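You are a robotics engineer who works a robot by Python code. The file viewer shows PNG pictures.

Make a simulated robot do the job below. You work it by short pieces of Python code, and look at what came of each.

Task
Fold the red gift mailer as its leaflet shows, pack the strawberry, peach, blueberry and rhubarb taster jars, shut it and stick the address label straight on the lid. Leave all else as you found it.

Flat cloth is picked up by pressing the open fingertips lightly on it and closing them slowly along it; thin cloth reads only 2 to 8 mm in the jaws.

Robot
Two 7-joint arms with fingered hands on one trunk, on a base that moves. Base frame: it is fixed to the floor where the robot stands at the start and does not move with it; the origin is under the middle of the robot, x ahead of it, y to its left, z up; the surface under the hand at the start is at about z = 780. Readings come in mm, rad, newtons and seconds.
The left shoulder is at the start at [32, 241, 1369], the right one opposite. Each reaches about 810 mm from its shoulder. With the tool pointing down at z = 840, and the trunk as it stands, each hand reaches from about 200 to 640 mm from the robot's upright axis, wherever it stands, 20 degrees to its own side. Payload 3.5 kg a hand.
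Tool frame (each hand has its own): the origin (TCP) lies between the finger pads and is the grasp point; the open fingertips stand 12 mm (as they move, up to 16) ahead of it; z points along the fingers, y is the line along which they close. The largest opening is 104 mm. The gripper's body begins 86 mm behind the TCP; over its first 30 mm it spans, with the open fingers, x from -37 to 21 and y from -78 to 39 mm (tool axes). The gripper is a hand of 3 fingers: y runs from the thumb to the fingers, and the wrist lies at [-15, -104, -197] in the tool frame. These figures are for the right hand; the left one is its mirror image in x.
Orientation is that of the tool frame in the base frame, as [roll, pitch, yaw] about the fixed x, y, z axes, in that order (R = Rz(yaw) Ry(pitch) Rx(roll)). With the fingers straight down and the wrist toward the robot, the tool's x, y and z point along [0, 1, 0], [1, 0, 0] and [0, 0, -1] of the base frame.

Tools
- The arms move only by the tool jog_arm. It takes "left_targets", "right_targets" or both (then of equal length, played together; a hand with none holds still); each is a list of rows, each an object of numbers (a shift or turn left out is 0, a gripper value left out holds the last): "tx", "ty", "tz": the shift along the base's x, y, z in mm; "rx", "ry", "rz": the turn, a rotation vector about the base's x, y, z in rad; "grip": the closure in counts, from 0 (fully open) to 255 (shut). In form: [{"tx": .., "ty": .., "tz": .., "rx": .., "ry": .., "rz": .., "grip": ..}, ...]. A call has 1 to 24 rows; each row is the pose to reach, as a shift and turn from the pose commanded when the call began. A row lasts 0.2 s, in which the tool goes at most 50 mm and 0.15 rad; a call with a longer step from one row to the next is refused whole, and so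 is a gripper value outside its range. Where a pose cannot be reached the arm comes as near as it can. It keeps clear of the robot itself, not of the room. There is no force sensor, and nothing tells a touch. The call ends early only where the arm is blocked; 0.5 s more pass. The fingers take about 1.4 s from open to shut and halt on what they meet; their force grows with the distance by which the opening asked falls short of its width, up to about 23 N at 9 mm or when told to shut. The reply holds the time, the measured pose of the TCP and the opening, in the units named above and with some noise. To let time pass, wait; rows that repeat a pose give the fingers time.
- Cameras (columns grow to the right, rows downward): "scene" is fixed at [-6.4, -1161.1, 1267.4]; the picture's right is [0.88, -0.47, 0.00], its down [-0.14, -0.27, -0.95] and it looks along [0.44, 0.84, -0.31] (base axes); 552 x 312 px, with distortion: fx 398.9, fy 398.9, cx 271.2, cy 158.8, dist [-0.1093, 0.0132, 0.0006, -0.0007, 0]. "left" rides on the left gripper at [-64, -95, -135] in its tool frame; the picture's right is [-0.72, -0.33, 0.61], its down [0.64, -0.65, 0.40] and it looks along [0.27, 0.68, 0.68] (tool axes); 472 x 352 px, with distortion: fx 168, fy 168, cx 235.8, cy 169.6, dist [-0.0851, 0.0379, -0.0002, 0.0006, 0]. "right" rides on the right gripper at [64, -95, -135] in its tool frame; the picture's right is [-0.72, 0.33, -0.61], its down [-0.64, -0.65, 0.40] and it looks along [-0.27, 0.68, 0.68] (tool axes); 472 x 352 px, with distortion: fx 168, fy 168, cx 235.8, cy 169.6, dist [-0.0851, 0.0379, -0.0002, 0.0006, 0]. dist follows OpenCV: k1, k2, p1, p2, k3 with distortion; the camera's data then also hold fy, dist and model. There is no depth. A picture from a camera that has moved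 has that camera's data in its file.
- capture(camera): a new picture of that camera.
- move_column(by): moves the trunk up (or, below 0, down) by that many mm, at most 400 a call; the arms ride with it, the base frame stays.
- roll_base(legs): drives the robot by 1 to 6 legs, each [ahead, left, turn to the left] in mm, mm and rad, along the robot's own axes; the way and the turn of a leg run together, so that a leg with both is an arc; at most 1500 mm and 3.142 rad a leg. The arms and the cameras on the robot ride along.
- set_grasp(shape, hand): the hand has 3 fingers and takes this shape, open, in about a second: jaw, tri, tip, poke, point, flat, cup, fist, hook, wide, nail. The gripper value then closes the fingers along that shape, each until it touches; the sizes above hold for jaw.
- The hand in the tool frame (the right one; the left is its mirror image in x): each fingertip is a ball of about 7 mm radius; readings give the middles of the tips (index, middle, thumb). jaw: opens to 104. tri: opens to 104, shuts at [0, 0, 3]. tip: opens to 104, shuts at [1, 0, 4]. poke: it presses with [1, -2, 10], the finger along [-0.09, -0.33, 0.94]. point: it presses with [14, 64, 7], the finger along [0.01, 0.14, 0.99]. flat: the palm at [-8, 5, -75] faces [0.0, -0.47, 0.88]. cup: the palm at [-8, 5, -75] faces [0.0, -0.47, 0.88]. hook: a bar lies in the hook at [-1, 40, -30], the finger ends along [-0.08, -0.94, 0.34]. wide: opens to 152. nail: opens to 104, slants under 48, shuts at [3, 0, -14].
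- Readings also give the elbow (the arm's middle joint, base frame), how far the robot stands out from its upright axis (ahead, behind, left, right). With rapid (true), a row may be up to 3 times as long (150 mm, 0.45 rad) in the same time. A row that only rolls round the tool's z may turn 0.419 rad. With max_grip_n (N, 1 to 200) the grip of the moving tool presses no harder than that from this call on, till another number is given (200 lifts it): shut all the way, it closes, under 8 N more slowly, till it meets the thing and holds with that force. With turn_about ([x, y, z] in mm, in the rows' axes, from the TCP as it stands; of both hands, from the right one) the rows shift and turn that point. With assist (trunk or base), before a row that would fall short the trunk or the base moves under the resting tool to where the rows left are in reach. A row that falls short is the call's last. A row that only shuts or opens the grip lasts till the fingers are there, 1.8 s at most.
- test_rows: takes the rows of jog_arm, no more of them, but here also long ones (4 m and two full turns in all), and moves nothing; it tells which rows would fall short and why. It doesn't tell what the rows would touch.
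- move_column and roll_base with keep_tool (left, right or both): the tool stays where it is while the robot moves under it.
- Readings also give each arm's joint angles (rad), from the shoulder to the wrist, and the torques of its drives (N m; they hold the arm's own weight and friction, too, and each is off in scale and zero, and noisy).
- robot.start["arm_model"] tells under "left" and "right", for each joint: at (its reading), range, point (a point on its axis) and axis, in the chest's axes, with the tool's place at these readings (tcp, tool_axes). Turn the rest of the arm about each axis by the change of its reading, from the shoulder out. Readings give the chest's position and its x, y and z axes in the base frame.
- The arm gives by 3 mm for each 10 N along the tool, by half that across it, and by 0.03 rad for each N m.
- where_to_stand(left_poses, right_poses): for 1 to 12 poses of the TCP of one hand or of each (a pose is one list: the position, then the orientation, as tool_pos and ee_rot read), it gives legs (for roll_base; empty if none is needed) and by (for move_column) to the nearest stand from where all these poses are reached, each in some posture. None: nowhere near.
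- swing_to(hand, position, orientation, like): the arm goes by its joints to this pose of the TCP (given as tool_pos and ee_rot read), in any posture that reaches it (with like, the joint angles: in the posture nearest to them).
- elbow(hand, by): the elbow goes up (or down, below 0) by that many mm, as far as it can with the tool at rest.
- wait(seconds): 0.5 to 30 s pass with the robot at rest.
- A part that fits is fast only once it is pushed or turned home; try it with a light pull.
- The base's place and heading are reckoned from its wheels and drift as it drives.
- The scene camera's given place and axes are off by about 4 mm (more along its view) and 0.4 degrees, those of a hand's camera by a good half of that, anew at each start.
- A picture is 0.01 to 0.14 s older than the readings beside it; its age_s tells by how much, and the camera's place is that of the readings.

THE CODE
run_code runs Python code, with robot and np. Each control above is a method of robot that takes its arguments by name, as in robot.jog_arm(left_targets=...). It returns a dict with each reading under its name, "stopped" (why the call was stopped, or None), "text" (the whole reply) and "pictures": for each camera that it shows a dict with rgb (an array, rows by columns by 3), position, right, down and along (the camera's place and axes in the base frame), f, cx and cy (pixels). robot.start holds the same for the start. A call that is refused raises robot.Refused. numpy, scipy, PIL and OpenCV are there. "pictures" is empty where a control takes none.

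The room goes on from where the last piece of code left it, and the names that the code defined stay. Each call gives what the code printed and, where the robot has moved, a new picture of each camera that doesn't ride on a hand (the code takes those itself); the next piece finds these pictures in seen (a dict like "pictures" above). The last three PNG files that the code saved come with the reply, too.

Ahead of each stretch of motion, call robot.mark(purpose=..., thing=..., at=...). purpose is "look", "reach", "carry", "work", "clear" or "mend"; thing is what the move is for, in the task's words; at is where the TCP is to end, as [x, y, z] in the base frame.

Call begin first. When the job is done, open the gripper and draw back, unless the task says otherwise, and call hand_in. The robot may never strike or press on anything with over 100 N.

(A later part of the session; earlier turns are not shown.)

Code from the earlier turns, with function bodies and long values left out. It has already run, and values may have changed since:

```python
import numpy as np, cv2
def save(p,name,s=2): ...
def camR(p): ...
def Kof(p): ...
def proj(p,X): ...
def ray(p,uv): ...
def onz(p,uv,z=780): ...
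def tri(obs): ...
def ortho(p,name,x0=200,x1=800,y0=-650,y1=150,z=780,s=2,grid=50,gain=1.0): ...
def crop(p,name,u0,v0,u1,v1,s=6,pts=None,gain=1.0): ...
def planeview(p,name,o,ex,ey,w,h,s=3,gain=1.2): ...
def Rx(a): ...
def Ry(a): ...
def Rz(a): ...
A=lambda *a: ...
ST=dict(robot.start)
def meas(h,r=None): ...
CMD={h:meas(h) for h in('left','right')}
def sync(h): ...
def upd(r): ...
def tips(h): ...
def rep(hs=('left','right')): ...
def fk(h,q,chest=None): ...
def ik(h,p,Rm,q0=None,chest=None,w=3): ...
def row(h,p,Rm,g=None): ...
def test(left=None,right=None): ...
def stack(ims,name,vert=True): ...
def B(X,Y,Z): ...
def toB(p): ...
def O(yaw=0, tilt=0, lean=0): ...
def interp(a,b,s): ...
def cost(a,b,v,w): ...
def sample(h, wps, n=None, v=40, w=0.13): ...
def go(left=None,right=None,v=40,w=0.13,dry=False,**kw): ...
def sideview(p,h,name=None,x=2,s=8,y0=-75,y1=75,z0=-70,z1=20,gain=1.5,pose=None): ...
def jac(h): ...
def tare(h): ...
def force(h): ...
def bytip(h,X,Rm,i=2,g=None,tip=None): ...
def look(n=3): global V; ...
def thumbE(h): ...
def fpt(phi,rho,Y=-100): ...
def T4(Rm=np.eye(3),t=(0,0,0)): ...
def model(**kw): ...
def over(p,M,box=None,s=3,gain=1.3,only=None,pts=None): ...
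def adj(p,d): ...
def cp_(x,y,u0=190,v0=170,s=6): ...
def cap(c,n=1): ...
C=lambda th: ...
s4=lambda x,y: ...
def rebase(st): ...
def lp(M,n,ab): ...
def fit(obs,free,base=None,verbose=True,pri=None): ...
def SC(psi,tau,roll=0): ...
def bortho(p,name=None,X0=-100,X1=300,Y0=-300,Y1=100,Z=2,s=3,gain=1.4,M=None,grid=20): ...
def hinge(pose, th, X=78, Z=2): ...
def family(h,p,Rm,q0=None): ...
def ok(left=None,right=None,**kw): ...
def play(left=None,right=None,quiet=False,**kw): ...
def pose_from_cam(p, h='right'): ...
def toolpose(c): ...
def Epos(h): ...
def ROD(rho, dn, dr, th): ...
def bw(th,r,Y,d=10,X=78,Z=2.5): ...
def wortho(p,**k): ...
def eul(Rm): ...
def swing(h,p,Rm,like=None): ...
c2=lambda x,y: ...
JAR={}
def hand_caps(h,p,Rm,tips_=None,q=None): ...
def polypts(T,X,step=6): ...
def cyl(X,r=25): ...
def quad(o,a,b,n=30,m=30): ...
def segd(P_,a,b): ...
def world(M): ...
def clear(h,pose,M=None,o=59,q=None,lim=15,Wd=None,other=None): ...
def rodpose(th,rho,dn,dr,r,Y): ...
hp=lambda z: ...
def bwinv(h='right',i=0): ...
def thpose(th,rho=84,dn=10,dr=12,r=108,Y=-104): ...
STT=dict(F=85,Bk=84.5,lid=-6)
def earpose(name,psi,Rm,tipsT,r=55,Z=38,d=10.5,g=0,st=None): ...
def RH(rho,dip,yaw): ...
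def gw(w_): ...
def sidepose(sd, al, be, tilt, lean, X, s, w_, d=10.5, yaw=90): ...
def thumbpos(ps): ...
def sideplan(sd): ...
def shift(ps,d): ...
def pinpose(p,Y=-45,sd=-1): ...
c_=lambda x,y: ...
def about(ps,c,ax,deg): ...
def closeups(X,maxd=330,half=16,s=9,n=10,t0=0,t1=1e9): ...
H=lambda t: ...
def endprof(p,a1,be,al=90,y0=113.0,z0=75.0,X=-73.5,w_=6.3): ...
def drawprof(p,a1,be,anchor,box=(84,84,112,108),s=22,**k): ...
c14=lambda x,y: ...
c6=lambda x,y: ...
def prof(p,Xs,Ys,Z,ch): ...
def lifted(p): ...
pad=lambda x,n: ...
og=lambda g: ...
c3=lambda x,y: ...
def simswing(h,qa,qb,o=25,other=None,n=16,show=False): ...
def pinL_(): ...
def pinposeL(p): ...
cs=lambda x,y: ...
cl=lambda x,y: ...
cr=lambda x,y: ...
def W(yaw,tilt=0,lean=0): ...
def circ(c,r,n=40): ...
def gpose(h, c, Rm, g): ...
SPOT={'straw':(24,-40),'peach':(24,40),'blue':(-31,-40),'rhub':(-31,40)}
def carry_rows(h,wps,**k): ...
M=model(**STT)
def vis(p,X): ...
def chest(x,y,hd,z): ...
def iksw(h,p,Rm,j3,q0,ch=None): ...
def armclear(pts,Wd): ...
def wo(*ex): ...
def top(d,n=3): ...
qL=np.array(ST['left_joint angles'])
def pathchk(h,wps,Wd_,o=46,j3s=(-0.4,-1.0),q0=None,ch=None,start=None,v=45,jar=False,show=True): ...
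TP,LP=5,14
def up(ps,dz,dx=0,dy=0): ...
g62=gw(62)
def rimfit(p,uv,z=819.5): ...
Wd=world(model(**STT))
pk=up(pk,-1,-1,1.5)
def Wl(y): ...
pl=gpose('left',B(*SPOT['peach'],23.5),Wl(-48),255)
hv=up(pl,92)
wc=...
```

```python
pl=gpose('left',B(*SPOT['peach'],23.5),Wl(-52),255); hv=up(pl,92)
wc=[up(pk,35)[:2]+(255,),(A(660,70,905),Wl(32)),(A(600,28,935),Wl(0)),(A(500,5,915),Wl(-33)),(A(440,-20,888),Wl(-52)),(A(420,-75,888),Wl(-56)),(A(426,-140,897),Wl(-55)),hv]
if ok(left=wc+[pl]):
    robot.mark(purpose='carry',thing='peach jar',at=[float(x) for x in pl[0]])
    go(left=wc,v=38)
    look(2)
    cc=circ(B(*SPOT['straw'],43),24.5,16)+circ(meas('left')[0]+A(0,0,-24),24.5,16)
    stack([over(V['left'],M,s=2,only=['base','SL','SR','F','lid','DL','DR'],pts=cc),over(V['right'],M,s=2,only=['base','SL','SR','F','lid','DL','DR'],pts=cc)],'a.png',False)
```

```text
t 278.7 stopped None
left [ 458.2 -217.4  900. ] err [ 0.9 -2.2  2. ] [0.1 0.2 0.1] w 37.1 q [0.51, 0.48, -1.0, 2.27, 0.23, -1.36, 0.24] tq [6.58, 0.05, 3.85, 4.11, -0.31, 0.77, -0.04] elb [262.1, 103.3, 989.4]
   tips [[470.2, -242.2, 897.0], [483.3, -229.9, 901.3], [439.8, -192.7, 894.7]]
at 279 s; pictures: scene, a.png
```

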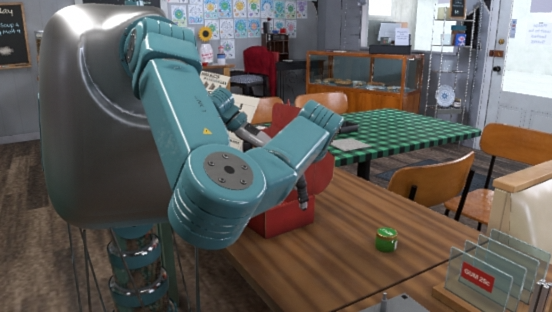

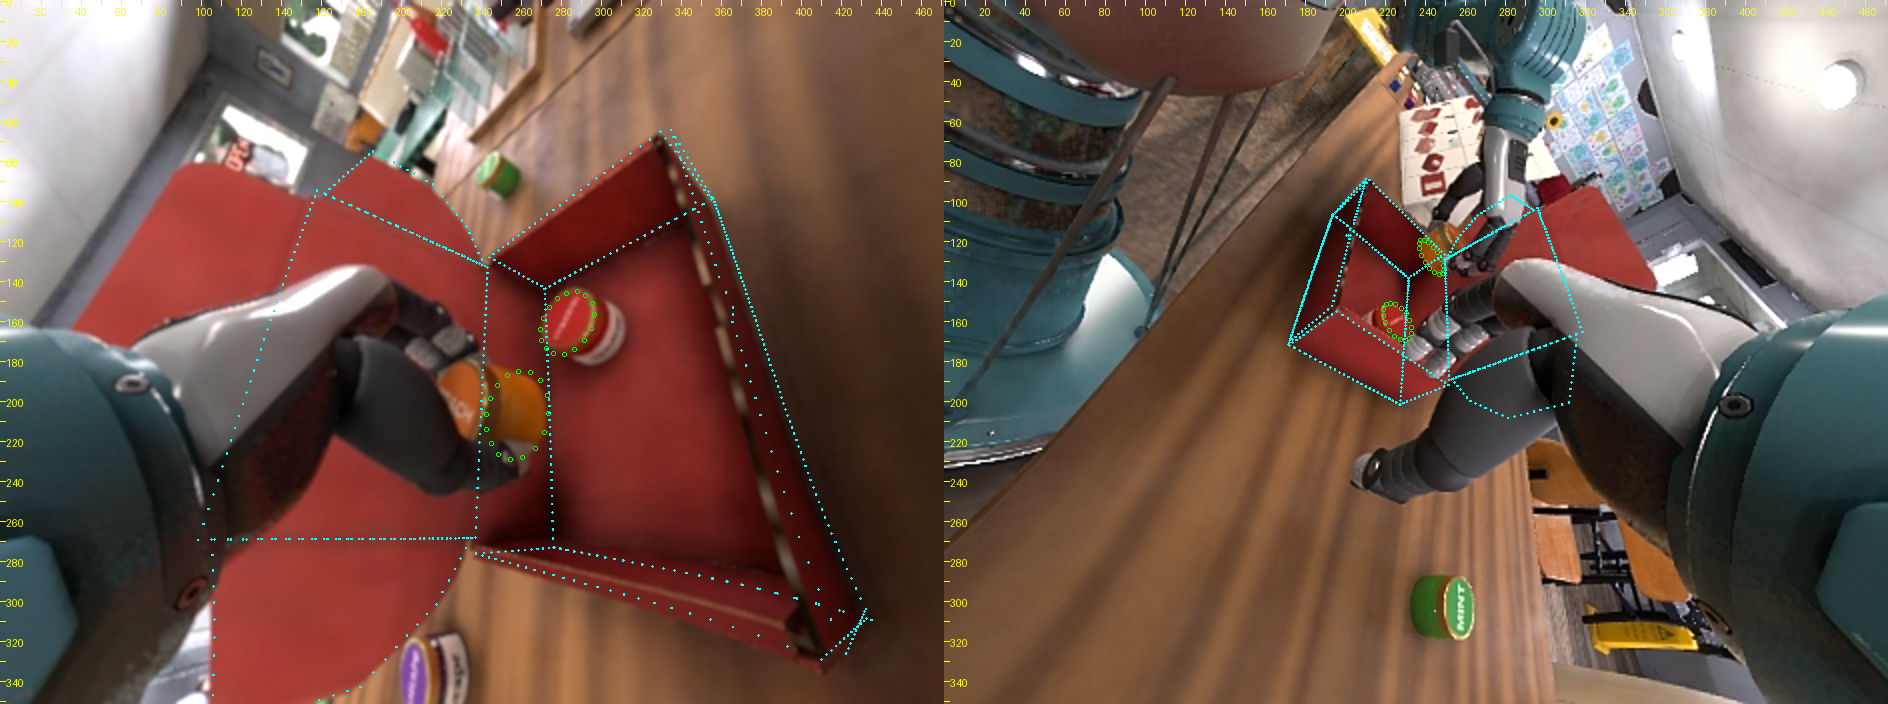

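```python
play(left=[up(pl,60),up(pl,28),up(pl,8),up(pl,-1)],quiet=True); rep(['left'])
robot.mark(purpose='clear',thing='peach jar',at=[float(x) for x in hv[0]])
play(left=[up(pl,-1)[:2]+(g62,)],quiet=True)
go(left=[up(pl,80)[:2]+(g62,)])
JAR['peach']=B(*SPOT['peach'],43); Wd=world(model(**STT))
look(2)
cc=circ(B(*SPOT['straw'],43),24.5,16)+circ(B(*SPOT['peach'],43),24.5,16)
stack([over(V['left'],M,s=2,only=['base'],pts=cc),over(V['right'],M,s=2,only=['base'],pts=cc)],'a.png',False)
for tilt,lean in [(5,14),(3,8),(0,4),(0,10)]:
    for yaw in [-30,-20,-10,0,10]:
        ps=gpose('left',A(*JAR['blue'][:2],800),W(yaw,tilt,lean),60)
        o=[]
        for j3 in [-0.4,-0.9]:
            q,e,pts=iksw('left',ps[0],ps[1],j3,A(0.9,0.3,j3,1.0,0.3,-1.0,0.3))
            o.append((round(e),top(armclear(pts,Wd),2)))
        print(tilt,lean,yaw,q.round(1),o)
    for yaw in [-60,-70,-80]:
        ps=gpose('left',B(*SPOT['blue'],24),W(yaw,tilt,lean),gw(62))
        q,e,pts=iksw('left',ps[0],ps[1],-1,qL)
        print('  place',yaw,q.round(2),e.round(),top(clear('left',ps,None,o=38,Wd=wo('base'),lim=40),4))
```

```text
t 280.0 stopped None
left [ 456.3 -217.1  806.6] err [-1.  -1.9  1.6] [-0.3 -0.2  0. ] w 37.3 q [0.37, 0.5, -1.05, 2.05, 0.08, -1.05, 0.24] tq [4.68, 0.76, 2.41, 3.08, -0.02, 0.14, -0.03] elb [227.4, 108.7, 978.3]
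   tips [[470.2, -241.0, 803.3], [481.9, -228.6, 808.2], [436.4, -193.4, 800.4]]
t 282.4 stopped None
left [ 457.1 -214.1  887.1] err [-0.2  1.1  1.1] [-0.2 -0.1  0.1] w 62.7 q [0.48, 0.51, -1.01, 2.26, 0.21, -1.31, 0.24] tq [6.84, -0.16, 3.69, 3.56, -0.22, 0.5, -0.06] elb [256.7, 105.9, 990.3]
   tips [[477.4, -246.9, 885.4], [489.2, -236.7, 888.5], [433.4, -183.9, 880.8]]
5 14 -30 [ 0.9  0.4 -0.9  1.   0.7 -0.6 -0.1] [(0, {'fore/leaflet': 25, 'fore/DL': 46}), (0, {'fore/leaflet': 17, 'fore/DL': 62})]
5 14 -20 [ 0.9  0.4 -0.9  1.   0.4 -0.7  0.2] [(0, {'fore/DL': 28, 'fore/leaflet': 44}), (0, {'fore/leaflet': 34, 'fore/DL': 45})]
5 14 -10 [ 0.9  0.3 -0.9  1.   0.3 -0.8  0.5] [(0, {'fore/DL': 10, 'fore/leaflet': 63}), (0, {'fore/DL': 29, 'fore/leaflet': 52})]
5 14 0 [ 0.9  0.3 -0.9  0.9  0.1 -0.9  0.7] [(0, {'fore/DL': -4, 'fore/lid': 46}), (0, {'fore/DL': 16, 'fore/lid': 58})]
5 14 10 [ 1.   0.2 -0.9  0.8  0.  -1.   0.8] [(0, {'fore/DL': -10, 'fore/lid': 29}), (0, {'fore/DL': 7, 'fore/lid': 42})]
  place -60 [ 0.2  0.2 -1.   2.  -0.  -1.1 -0. ] 0.0 {'thumbbase/F': 1, 'thumb/F': 9, 'midtip/straw': 11, 'midprox/IR': 12}
  place -70 [ 0.3  0.3 -1.   2.   0.2 -1.1 -0.2] 0.0 {'thumbbase/F': 8, 'midprox/IR': 9, 'midprox/PR': 10, 'mid/IR': 11}
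  place -80 [ 0.3  0.3 -1.   2.   0.4 -1.  -0.4] 0.0 {'midprox/IR': 8, 'midprox/PR': 9, 'mid/IR': 10, 'mid/PR': 11}
3 8 -30 [ 1.   0.4 -0.9  0.8  0.9 -0.7 -0.3] [(0, {'fore/leaflet': 14, 'fore/DL': 60}), (0, {'fore/leaflet': 7, 'fore/DL': 77})]
3 8 -20 [ 0.9  0.4 -0.9  0.9  0.7 -0.7  0.1] [(0, {'fore/leaflet': 30, 'fore/DL': 45}), (0, {'fore/leaflet': 22, 'fore/DL': 62})]
3 8 -10 [ 0.9  0.3 -0.9  0.9  0.4 -0.8  0.4] [(0, {'fore/DL': 29, 'fore/leaflet': 47}), (0, {'fore/leaflet': 38, 'fore/DL': 48})]
3 8 0 [ 0.9  0.3 -0.9  0.9  0.3 -0.9  0.6] [(0, {'fore/DL': 15, 'fore/leaflet': 64}), (0, {'fore/DL': 34, 'fore/leaflet': 54})]
3 8 10 [ 1.   0.2 -0.9  0.9  0.2 -1.   0.8] [(0, {'fore/DL': 4, 'fore/lid': 48}), (0, {'fore/DL': 23, 'fore/lid': 62})]
  place -60 [ 0.3  0.2 -1.   2.   0.1 -1.2 -0. ] 0.0 {'thumbbase/F': 8, 'midtip/straw': 11, 'midprox/IR': 12, 'mid/IR': 13}
  place -70 [ 0.3  0.3 -1.   1.9  0.3 -1.1 -0.2] 0.0 {'midprox/IR': 9, 'mid/IR': 10, 'midprox/PR': 10, 'mid/PR': 12}
  place -80 [ 0.4  0.3 -1.   1.9  0.5 -1.1 -0.4] 0.0 {'midprox/IR': 7, 'mid/IR': 8, 'midprox/PR': 9, 'mid/PR': 10}
0 4 -30 [ 1.   0.3 -0.9  0.7  1.1 -0.7 -0.4] [(0, {'fore/leaflet': 11, 'fore/DL': 69}), (0, {'fore/leaflet': 5, 'fore/DL': 84})]
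0 4 -20 [ 1.   0.3 -0.9  0.8  0.8 -0.7 -0.1] [(0, {'fore/leaflet': 24, 'fore/DL': 56}), (0, {'fore/leaflet': 17, 'fore/DL': 73})]
0 4 -10 [ 1.   0.3 -0.9  0.8  0.6 -0.8  0.3] [(0, {'fore/leaflet': 38, 'fore/DL': 43}), (0, {'fore/leaflet': 30, 'fore/DL': 61})]
0 4 0 [ 1.   0.3 -0.9  0.9  0.4 -0.9  0.5] [(0, {'fore/DL': 30, 'fore/leaflet': 54}), (0, {'fore/leaflet': 44, 'fore/DL': 48})]
0 4 10 [ 1.   0.3 -0.9  0.8  0.3 -0.9  0.7] [(0, {'fore/DL': 19, 'fore/lid': 63}), (0, {'fore/DL': 37, 'fore/leaflet': 59})]
  place -60 [ 0.3  0.2 -1.   1.9  0.3 -1.2  0. ] 0.0 {'midtip/straw': 11, 'midprox/IR': 11, 'thumbbase/F': 13, 'mid/IR': 13}
  place -70 [ 0.4  0.3 -1.   1.9  0.4 -1.2 -0.2] 0.0 {'midprox/IR': 7, 'mid/IR': 9, 'midprox/FR': 10, 'midprox/PR': 10}
  place -80 [ 0.5  0.3 -1.   1.9  0.6 -1.2 -0.4] 0.0 {'midprox/IR': 5, 'mid/IR': 6, 'midprox/FR': 8, 'midprox/PR': 8}
0 10 -30 [ 1.   0.3 -0.9  0.8  0.8 -0.7 -0.3] [(0, {'fore/leaflet': 25, 'fore/DL': 54}), (0, {'fore/leaflet': 17, 'fore/DL': 71})]
0 10 -20 [ 1.   0.3 -0.9  0.9  0.6 -0.8  0.1] [(0, {'fore/DL': 40, 'fore/leaflet': 40}), (0, {'fore/leaflet': 31, 'fore/DL': 58})]
0 10 -10 [ 1.   0.3 -0.9  0.9  0.4 -0.8  0.3] [(0, {'fore/DL': 27, 'fore/leaflet': 56}), (0, {'fore/DL': 46, 'fore/leaflet': 46})]
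0 10 0 [ 1.   0.3 -0.9  0.8  0.3 -0.9  0.6] [(0, {'fore/DL': 16, 'fore/lid': 60}), (0, {'fore/DL': 35, 'fore/leaflet': 61})]
0 10 10 [ 1.   0.2 -0.9  0.8  0.2 -1.   0.7] [(0, {'fore/DL': 10, 'fore/lid': 46}), (0, {'fore/DL': 27, 'fore/lid': 60})]
  place -60 [ 0.3  0.2 -1.   1.9  0.1 -1.2 -0. ] 0.0 {'thumbbase/F': 7, 'midprox/IR': 9, 'midtip/straw': 11, 'mid/IR': 11}
  place -70 [ 0.3  0.2 -1.   1.9  0.3 -1.2 -0.2] 0.0 {'midprox/IR': 6, 'mid/IR': 8, 'midprox/FR': 9, 'midprox/PR': 9}
  place -80 [ 0.4  0.3 -1.   1.9  0.5 -1.2 -0.4] 0.0 {'midprox/IR': 5, 'mid/IR': 6, 'midprox/PR': 7, 'midprox/FR': 8}
at 282 s; pictures: scene, a.png
```

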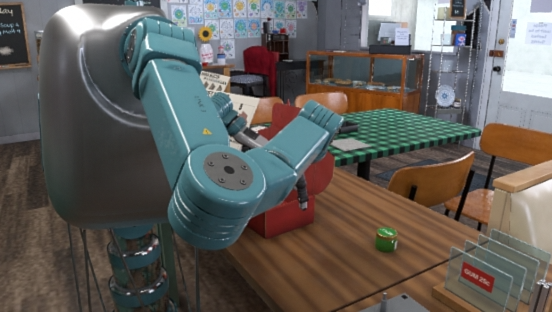

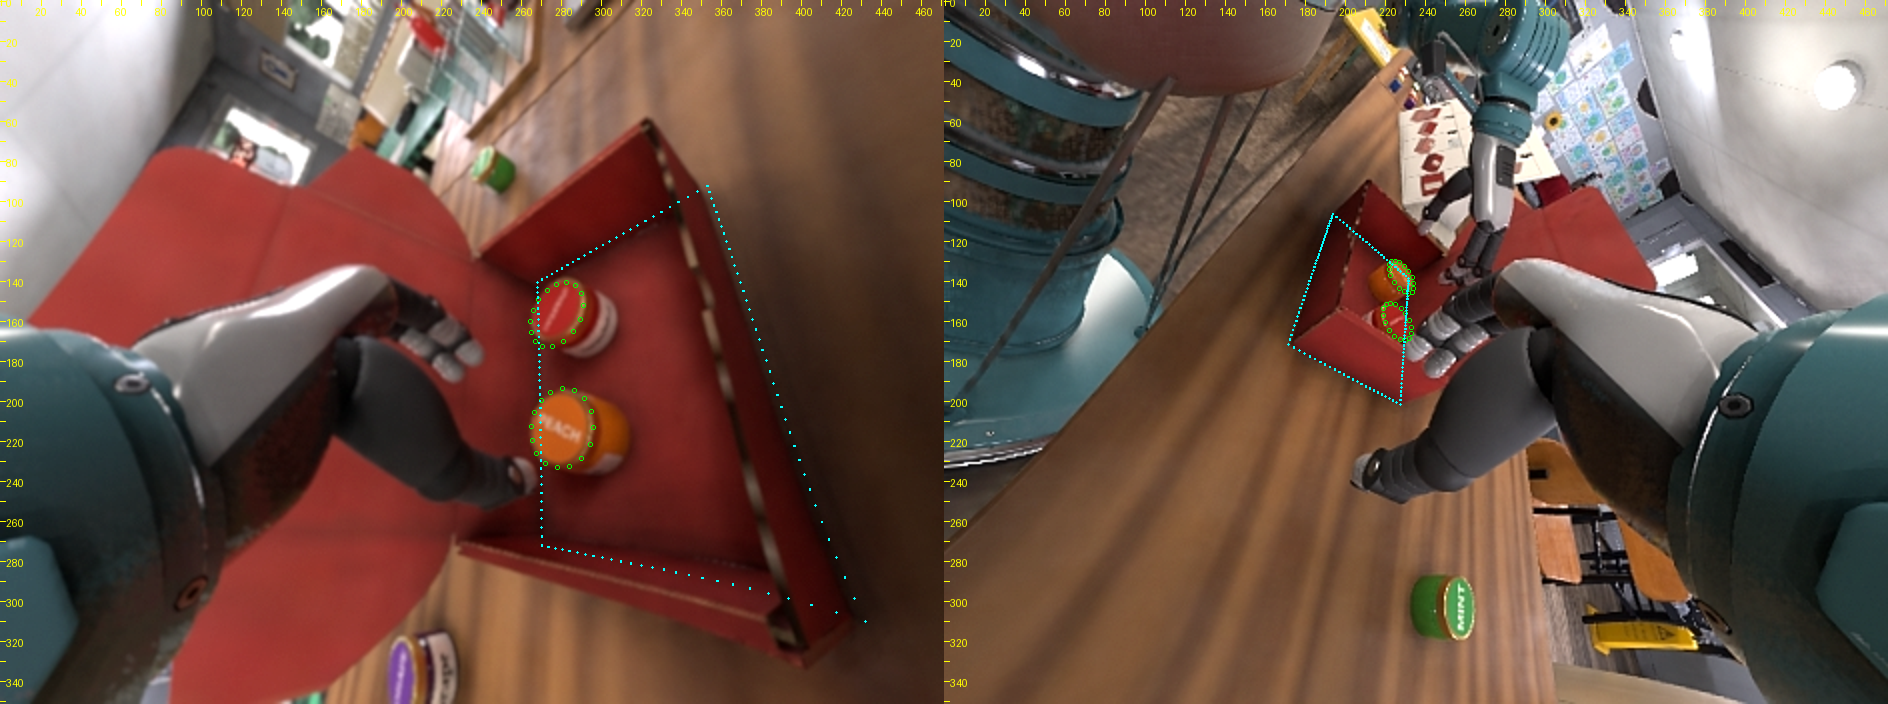

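```python
TP,LP=4,6
pk=gpose('left',A(*JAR['blue'][:2],800),Wl(-10),gw(78))
wl=[(A(424,-140,888),W(-52,5,12),g62),(A(418,-72,886),W(-50,5,10),g62),(A(440,-14,886),Wl(-45),g62),(A(500,8,905),Wl(-30),g62),(A(600,12,915),Wl(-14),gw(70)),(A(700,-18,890),Wl(-10),gw(78)),up(pk,60,-6,1)]
pathchk('left',wl+[pk],wo('blue'),o=None,v=38)
print(ok(left=wl+[pk]))
```

```text
[ 442. -181.  887.] [0, 0] [0.47, 0.66, -1.0, 2.35, 0.26, -1.26, 0.28] {'thumbtip/PL': 17, 'thumbtip/IL': 17, 'thumbtip/SL': 18}
[ 427. -147.  888.] [0, 0] [0.45, 0.83, -1.0, 2.42, 0.3, -1.16, 0.33] {'thumbtip/SL': 30, 'thumbtip/PL': 30, 'midtip/PL': 33}
[ 421. -111.  887.] [0, 0] [0.44, 1.01, -1.0, 2.45, 0.35, -1.02, 0.39] {'idxtip/SL': 22, 'idxtip/PL': 22, 'idxtip/IL': 22}
[418. -74. 886.] [0, 0] [0.43, 1.18, -1.0, 2.45, 0.4, -0.86, 0.43] {'idxtip/SL': 37, 'idxtip/PL': 37, 'mid/DL': 40}
[430. -39. 886.] [0, 0] [0.47, 1.29, -1.0, 2.39, 0.52, -0.73, 0.43] {'midprox/DL': 24, 'mid/DL': 25, 'midtip/DL': 30}
[449. -11. 889.] [0, 0] [0.52, 1.35, -1.0, 2.32, 0.64, -0.67, 0.42] {'midprox/DL': 29, 'mid/DL': 31, 'midtip/DL': 38}
[483.   2. 899.] [0, 0] [0.61, 1.3, -1.0, 2.27, 0.63, -0.76, 0.54] {'fore/leaflet': 99, 'fore/DL': 99}
[518.   9. 907.] [0, 0] [0.7, 1.23, -1.0, 2.2, 0.64, -0.87, 0.61] {'fore/leaflet': 99, 'fore/DL': 99}
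[555.  10. 910.] [0, 0] [0.77, 1.12, -1.0, 2.1, 0.63, -0.96, 0.65] {'thumbtip/leaflet': 32, 'thumb/leaflet': 35, 'fore/leaflet': 99}
[591.  12. 914.] [0, 0] [0.84, 1.02, -1.0, 1.98, 0.62, -1.04, 0.68] {'thumbbase/leaflet': 38, 'thumb/leaflet': 39, 'palm/leaflet': 40}
[627.   4. 908.] [0, 0] [0.89, 0.9, -1.0, 1.83, 0.61, -1.06, 0.65] {'ring/leaflet': 38, 'fore/leaflet': 75, 'fore/DL': 99}
[661.  -6. 900.] [0, 0] [0.93, 0.78, -1.0, 1.66, 0.59, -1.05, 0.61] {'ring/leaflet': 39, 'fore/leaflet': 57, 'fore/DL': 99}
[696. -17. 891.] [0, 0] [0.97, 0.66, -1.0, 1.48, 0.58, -1.02, 0.56] {'fore/leaflet': 47, 'fore/DL': 85}
[724. -29. 871.] [0, 0] [1.0, 0.54, -1.0, 1.27, 0.56, -0.95, 0.5] {'fore/leaflet': 40, 'fore/DL': 66}
[737. -34. 840.] [0, 0] [0.99, 0.45, -1.0, 1.1, 0.54, -0.85, 0.46] {'fore/leaflet': 35, 'fore/DL': 49}
[740. -34. 803.] [0, 0] [0.97, 0.38, -1.0, 0.94, 0.53, -0.73, 0.42] {'thumbtip/table': 11, 'idxtip/table': 16, 'midtip/table': 17}
True
at 282 s; pictures: scene
```

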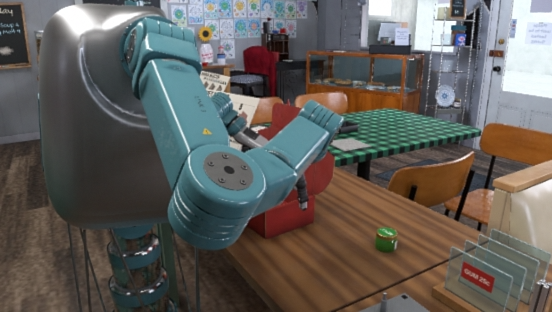

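```python
robot.mark(purpose='reach',thing='blueberry jar',at=[float(x) for x in pk[0]])
go(left=wl)
look(3)
pts=[]
for k in ['rhub','blue','grape']: pts+=circ(A(*JAR[k][:2],819.5),24.5,16)
crop(V['left'],'a.png',0,0,472,352,4,pts=pts,gain=1.2)
print(clear('left',meas('left'),None,o=46,q=np.array(ST['left_joint angles']),Wd=wo('blue'),lim=60))
```

```text
t 285.8 stopped None
left [733.9 -35.5 865.9] err [-0.6 -2.2  3.1] [-0.1  0.   0.1] w 79.6 q [0.92, 0.42, -0.78, 1.19, 0.46, -0.98, 0.35] tq [13.86, 0.88, 4.33, 3.19, -0.14, 0.62, -0.06] elb [359.3, 85.0, 1057.7]
   tips [[777.8, -48.4, 864.2], [781.4, -32.0, 866.4], [687.7, -27.7, 859.6]]
{'forearm/leaflet': 42}
at 286 s; pictures: scene, a.png
```

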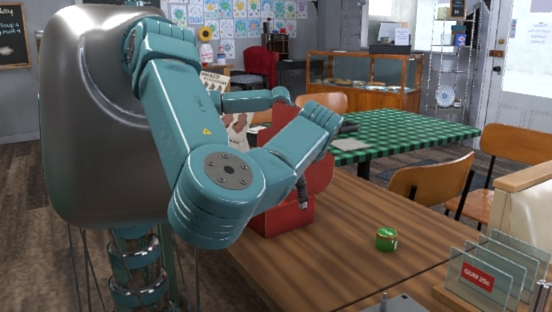

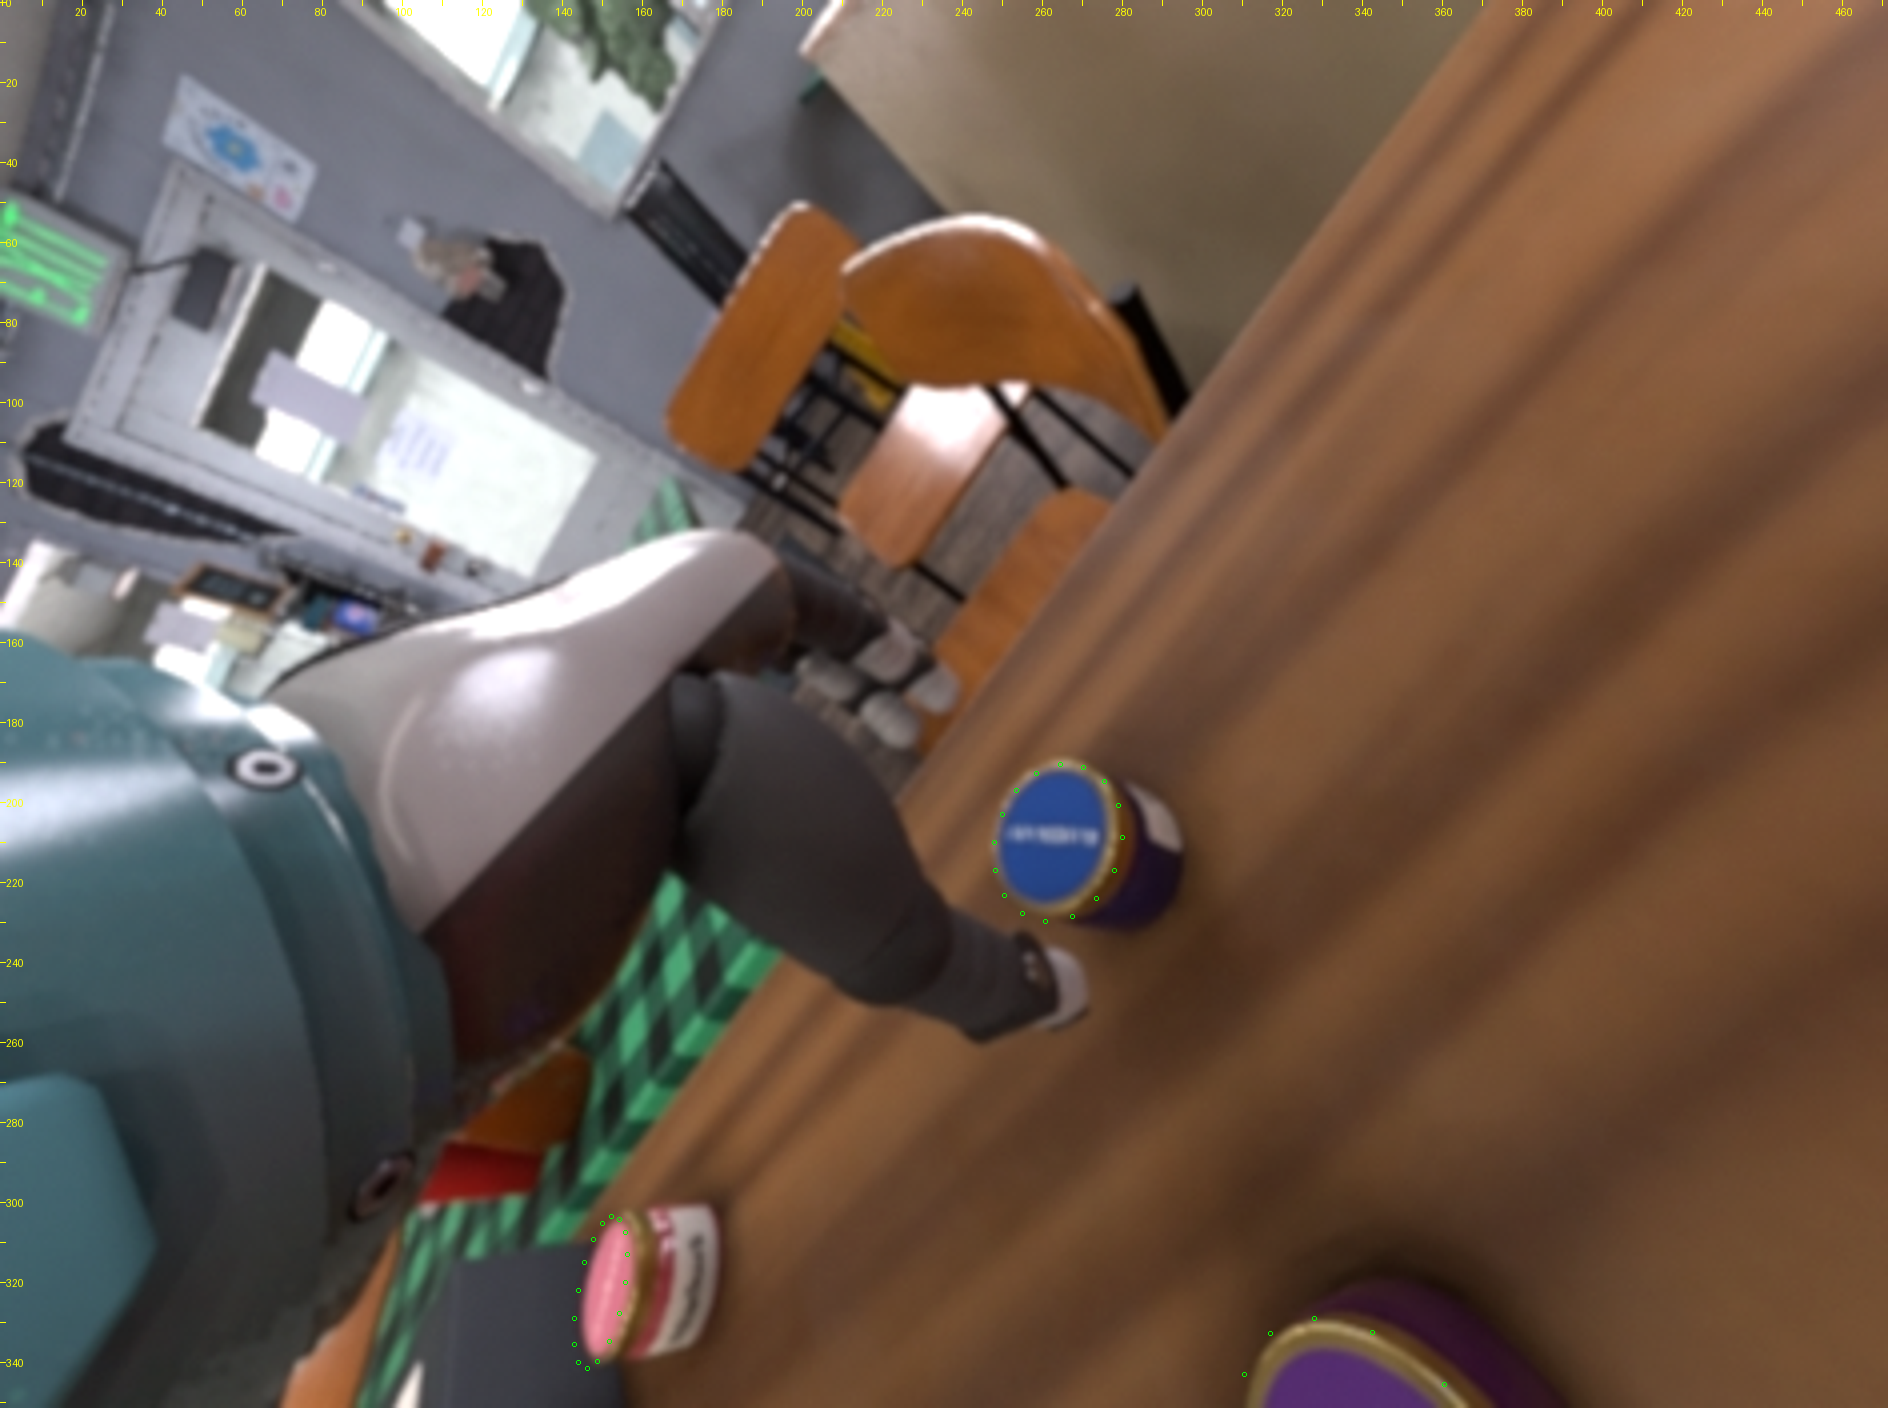

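```python
p=V['left']; PB=p
c,_=rimfit(p,[(247.5,212),(251,199),(258,191.5),(266,189.5),(274,194),(279,205),(277,218),(270,226),(260,228),(251,222)]); print(c,_)
print('rhub',rimfit(p,[(144.5,328),(147,314),(152,304),(156,302),(159.5,310),(159,322),(155,334),(149,340),(145.5,336)]))
JAR['blue']=A(c[0]*.5+741*.5,c[1]*.5-32.6*.5,819.5)
pk=up(gpose('left',A(*JAR['blue'][:2],800),Wl(-10),gw(78)),-1.5,0,1)
play(left=[up(pk,36,-1,0),up(pk,12),pk],quiet=True)
print(clear('left',meas('left'),None,o=46,q=np.array(ST['left_joint angles']),Wd=wo('blue'),lim=45))
play(left=[(pk[0],pk[1],255)])
look(2); crop(V['left'],'a.png',100,80,400,330,3,gain=1.2)
SPOT['blue']=(-30,-36)
pl=gpose('left',B(*SPOT['blue'],23),Wl(-66),255); hv=up(pl,92)
wc=[up(pk,35)[:2]+(255,),(A(700,-18,885),Wl(-11)),(A(600,12,912),Wl(-16)),(A(500,5,905),Wl(-35)),(A(438,-18,886),Wl(-52)),(A(415,-75,886),Wl(-60)),(A(412,-140,896),Wl(-64)),hv]
pathchk('left',wc,wo('blue'),o=30,jar=True,v=45)
print(ok(left=wc+[pl]))
```

```text
[742.9 -33.   24.4] [ 0.2  0.3  0.6  0.1 -1.1 -0.3  0.9  0.7 -0.4 -0.9]
rhub (array([761.4, 259.6,  26.3]), array([ 1.8,  1.6, -1.2, -1.5,  0.3,  2. ,  0.1, -2.1, -1.1]))
{'thumbtip/table': 10, 'idxtip/table': 16, 'midtip/table': 17, 'thumb/table': 27, 'idx/table': 29, 'mid/table': 30, 'forearm/leaflet': 31}
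t 288.9 stopped None
left [740.8 -34.1 802.7] err [-0.6 -0.6  1.4] [-0.1  0.2  0.1] w 49.3 q [0.9, 0.33, -0.8, 0.93, 0.44, -0.77, 0.3] tq [13.23, 0.95, 3.57, 3.25, -0.12, 0.62, -0.02] elb [361.2, 61.8, 1049.5]
   tips [[770.2, -45.3, 800.4], [772.4, -28.1, 802.7], [708.0, -28.1, 798.0]]
[736. -31. 843.] [0, 0] [0.99, 0.47, -1.0, 1.12, 0.55, -0.86, 0.46] {'fore/leaflet': 34, 'fore/DL': 52, 'jar/grape': 85}
[708. -21. 876.] [0, 0] [0.97, 0.61, -1.0, 1.38, 0.57, -0.97, 0.52] {'fore/leaflet': 39, 'jar/grape': 65, 'fore/DL': 74}
[671.  -9. 893.] [0, 0] [0.93, 0.75, -1.0, 1.61, 0.6, -1.02, 0.57] {'ring/leaflet': 40, 'fore/leaflet': 50, 'jar/grape': 53}
[630.   3. 904.] [0, 0] [0.88, 0.89, -1.0, 1.81, 0.62, -1.03, 0.61] {'ring/leaflet': 34, 'jar/grape': 60, 'fore/leaflet': 69}
[588.  11. 911.] [0, 0] [0.83, 1.03, -1.0, 1.98, 0.65, -1.0, 0.62] {'thumbbase/leaflet': 36, 'palm/leaflet': 39, 'jar/leaflet': 51}
[544.   8. 908.] [0, 0] [0.75, 1.16, -1.0, 2.11, 0.69, -0.89, 0.55] {'thumbtip/leaflet': 35, 'jar/leaflet': 36, 'thumb/leaflet': 37}
[500.   5. 905.] [0, 0] [0.67, 1.28, -1.0, 2.22, 0.73, -0.76, 0.45] {'jar/leaflet': 33, 'jar/DL': 58, 'jar/grape': 82}
[460. -10. 893.] [0, 0] [0.57, 1.34, -1.0, 2.28, 0.78, -0.65, 0.27] {'midprox/DL': 31, 'mid/DL': 32, 'midtip/DL': 40}
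[431. -36. 886.] [0, 0] [0.52, 1.32, -1.0, 2.33, 0.8, -0.64, 0.13] {'midprox/DL': 31, 'mid/DL': 33, 'midtip/DL': 38}
[415. -77. 886.] [0, 0] [0.51, 1.21, -1.0, 2.38, 0.77, -0.75, 0.09] {'idxtip/SL': 38, 'idxtip/PL': 38, 'jar/SL': 43}
[ 413. -121.  893.] [0, 0] [0.54, 1.04, -1.0, 2.4, 0.72, -0.91, 0.11] {'jar/SL': 14, 'jar/PL': 14, 'jar/IL': 15}
[ 412. -165.  896.] [0, 0] [0.55, 0.85, -1.0, 2.38, 0.66, -1.07, 0.12] {'jar/SL': 17, 'jar/PL': 17, 'jar/IL': 17}
[ 413. -209.  897.] [0, 0] [0.54, 0.66, -1.0, 2.34, 0.58, -1.21, 0.12] {'jar/PL': 36, 'jar/IL': 36, 'thumbtip/PL': 37}
[ 413. -253.  897.] [0, 0] [0.52, 0.47, -1.0, 2.27, 0.5, -1.31, 0.09] {'jar/F': 36, 'jar/peach': 51, 'jar/straw': 54}
[ 414. -297.  898.] [0, 0] [0.5, 0.28, -1.0, 2.18, 0.41, -1.39, 0.04] {'jar/F': 32, 'jar/PR': 50, 'jar/IR': 50}
True
at 289 s; pictures: scene, a.png
```

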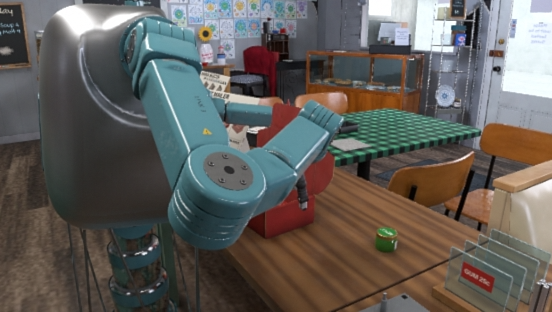

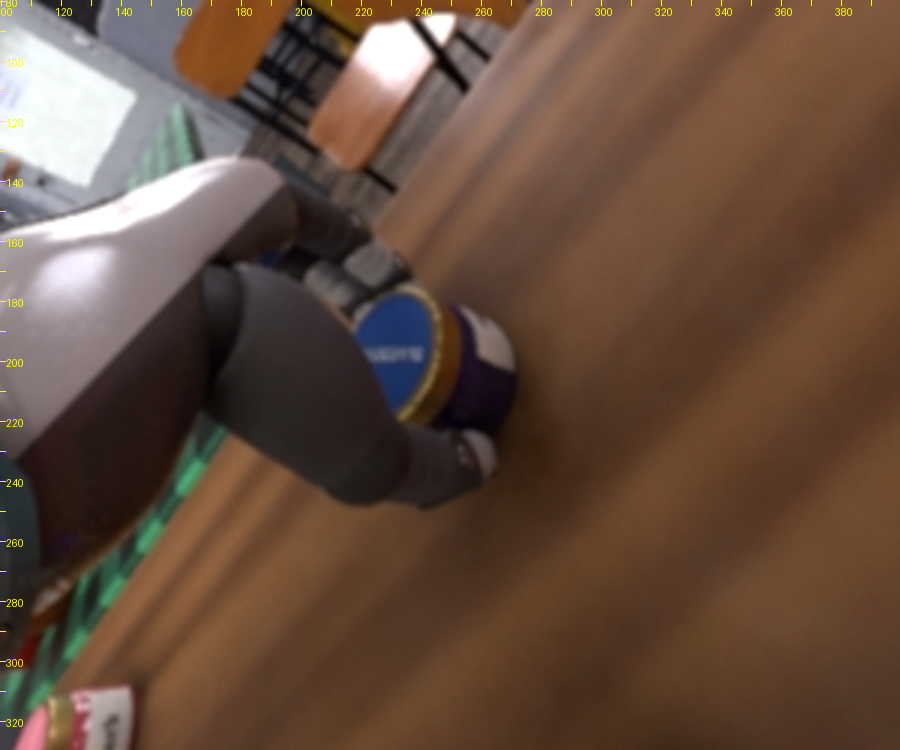

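```python
r=robot.capture(camera='left'); print({k:r[k] for k in r if k in('t','left_gripper_width','left_fingertips')})
print(r['text'][:600])
```

```text
{}
taken
at 289 s; pictures: none, as the robot has not moved
```

```python
r=robot.wait(seconds=0.5); upd(r); rep(['left']); print(ST['left_fingertips'])
look(2); crop(V['left'],'a.png',160,130,320,270,6,gain=1.4)
```

```text
t 289.5 stopped None
left [740.7 -34.1 802.3] err [-0.7 -0.6  1. ] [-0.1  0.2  0.1] w 43.1 q [0.9, 0.33, -0.8, 0.93, 0.44, -0.77, 0.3] tq [13.61, 1.06, 3.67, 3.43, -0.15, 0.71, 0.01] elb [361.2, 61.8, 1049.5]
   tips [[768.0, -44.7, 799.6], [770.2, -28.1, 802.2], [713.6, -29.5, 797.4]]
[[-6.2, 28.5, 4.0], [10.7, 28.0, 3.1], [-0.4, -27.8, 3.0]]
at 290 s; pictures: scene, a.png
```

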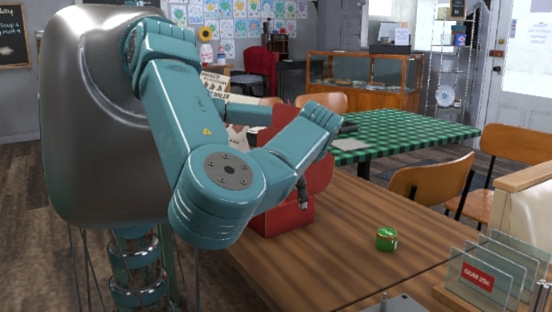

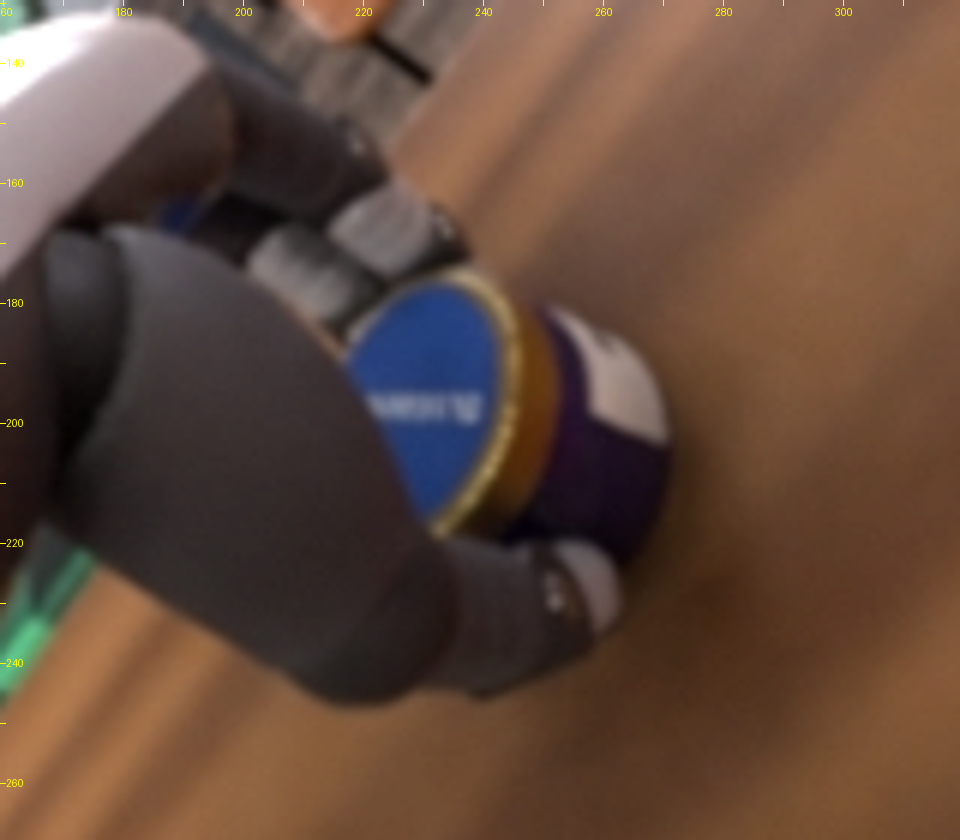

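```python
robot.mark(purpose='carry',thing='blueberry jar',at=[float(x) for x in pl[0]])
S_=[up(pk,6)[:2]+(255,)]
old=CMD['left']; CMD['left']=S_[0][:2]; S_+=sample('left',wc,v=40); CMD['left']=old
play(left=S_)
look(2)
cc=circ(B(*SPOT['straw'],43),24.5,16)+circ(B(*SPOT['peach'],43),24.5,16)+circ(meas('left')[0]+A(0,0,-24),24.5,16)
stack([over(V['left'],M,s=2,only=['base','SL','SR','F','lid','DL','DR'],pts=cc),over(V['right'],M,s=2,only=['base','SL','SR','F','lid','DL','DR'],pts=cc)],'a.png',False)
print(ST['left_fingertips'])
```

```text
t 293.9 stopped None
left [ 412.9 -297.7  898.2] err [-1.  -0.7  0.4] [-0.1  0.1  0.2] w 39.7 q [0.59, 0.34, -1.09, 2.18, 0.43, -1.34, 0.15] tq [7.02, -1.62, 3.87, 4.25, -0.13, 0.86, -0.04] elb [286.8, 58.7, 987.5]
   tips [[419.0, -326.0, 895.6], [434.3, -317.6, 897.2], [402.0, -270.9, 892.9]]
[[-6.5, 28.1, 3.9], [11.0, 26.8, 4.0], [0.7, -29.2, 3.3]]
at 294 s; pictures: scene, a.png
```

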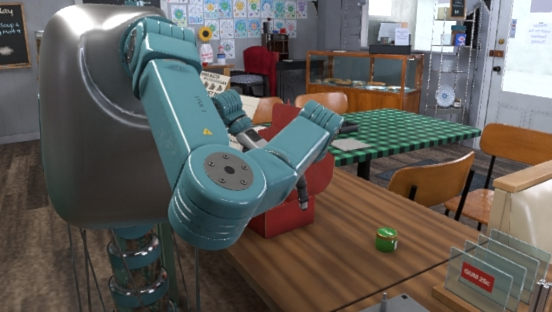

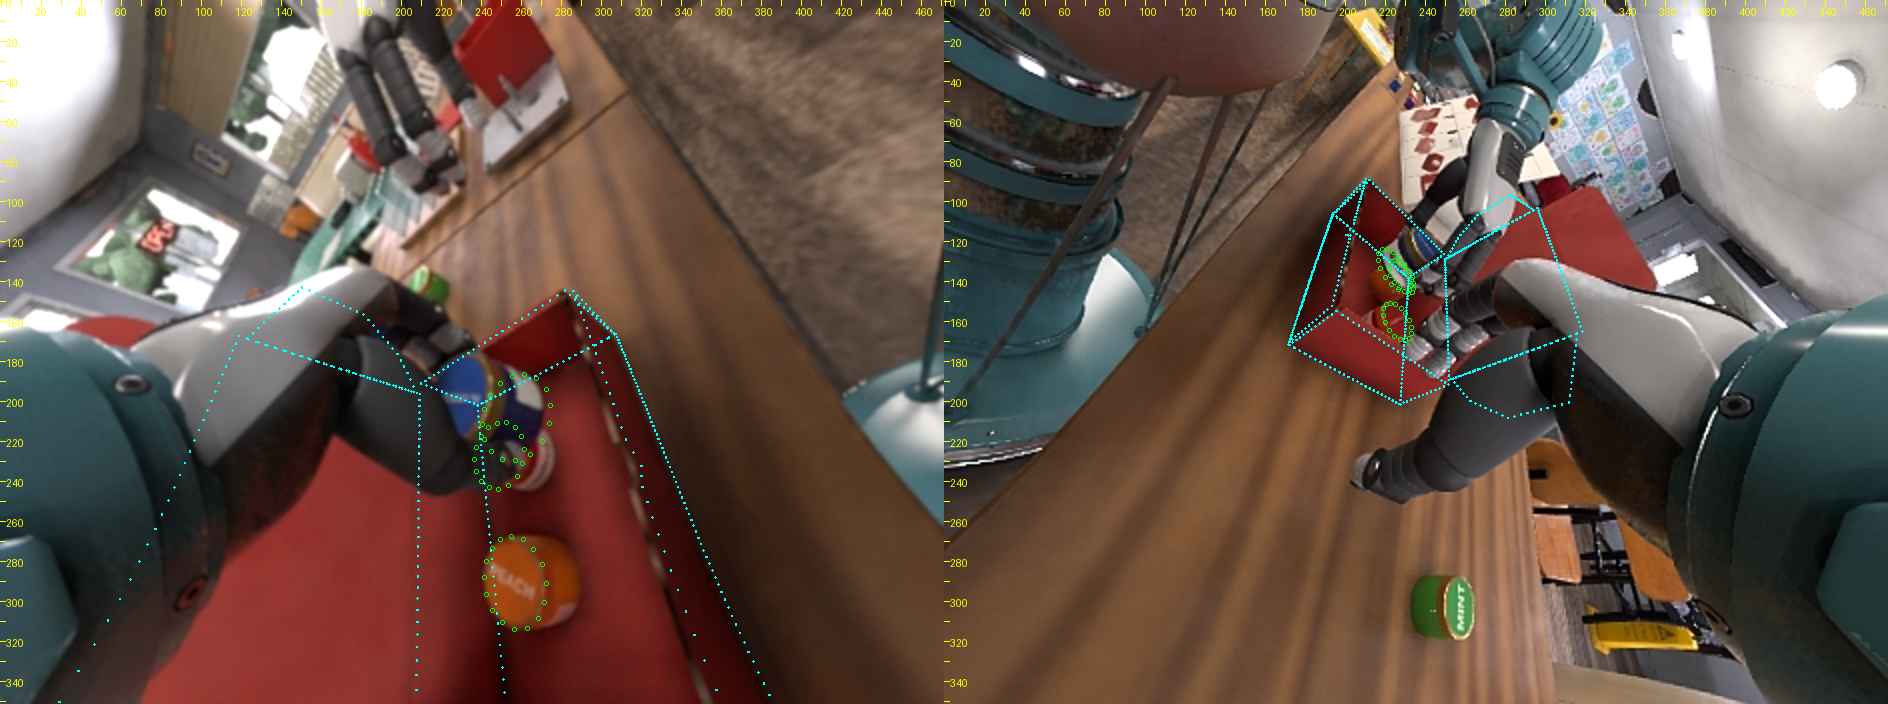

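```python
pl=shift(pl,(-2,0,0))
print(top(clear('left',pl,None,o=38,Wd=wo('base'),lim=40),5))
play(left=[up(pl,60),up(pl,28),up(pl,8),up(pl,-1)],quiet=True); rep(['left'])
robot.mark(purpose='clear',thing='blueberry jar',at=[float(x) for x in up(pl,90)[0]])
play(left=[up(pl,-1)[:2]+(g62,)],quiet=True)
go(left=[up(pl,88)[:2]+(g62,)])
JAR['blue']=B(*SPOT['blue'],43); Wd=world(model(**STT))
look(2)
cc=sum([circ(B(*SPOT[k],43),24.5,16) for k in ['straw','peach','blue']],[])
stack([over(V['left'],M,s=2,only=['base'],pts=cc),over(V['right'],M,s=2,only=['base'],pts=cc)],'a.png',False)
```

```text
{'thumbbase/F': 12, 'midtip/straw': 13, 'thumbtip/table': 14, 'midprox/IR': 15, 'mid/IR': 16}
t 294.9 stopped None
left [ 412.5 -298.3  805.7] err [ 0.6 -1.   0.9] [-0.2 -0.1  0.3] w 39.8 q [0.46, 0.36, -1.16, 1.96, 0.32, -1.04, 0.08] tq [5.53, -0.78, 3.0, 4.24, -0.09, 0.58, 0.03] elb [252.1, 68.0, 971.5]
   tips [[418.6, -326.6, 803.2], [433.9, -318.2, 804.8], [401.5, -271.7, 800.5]]
t 297.4 stopped None
left [ 410.4 -297.8  891.8] err [-1.5 -0.5 -2. ] [-0.2 -0.1  0.4] w 61.7 q [0.58, 0.34, -1.11, 2.18, 0.42, -1.32, 0.16] tq [7.23, -1.81, 3.48, 3.68, -0.04, 0.58, 0.04] elb [285.4, 60.9, 987.2]
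   tips [[421.1, -335.0, 890.2], [436.6, -327.3, 892.1], [394.4, -262.0, 886.0]]
at 297 s; pictures: scene, a.png
```

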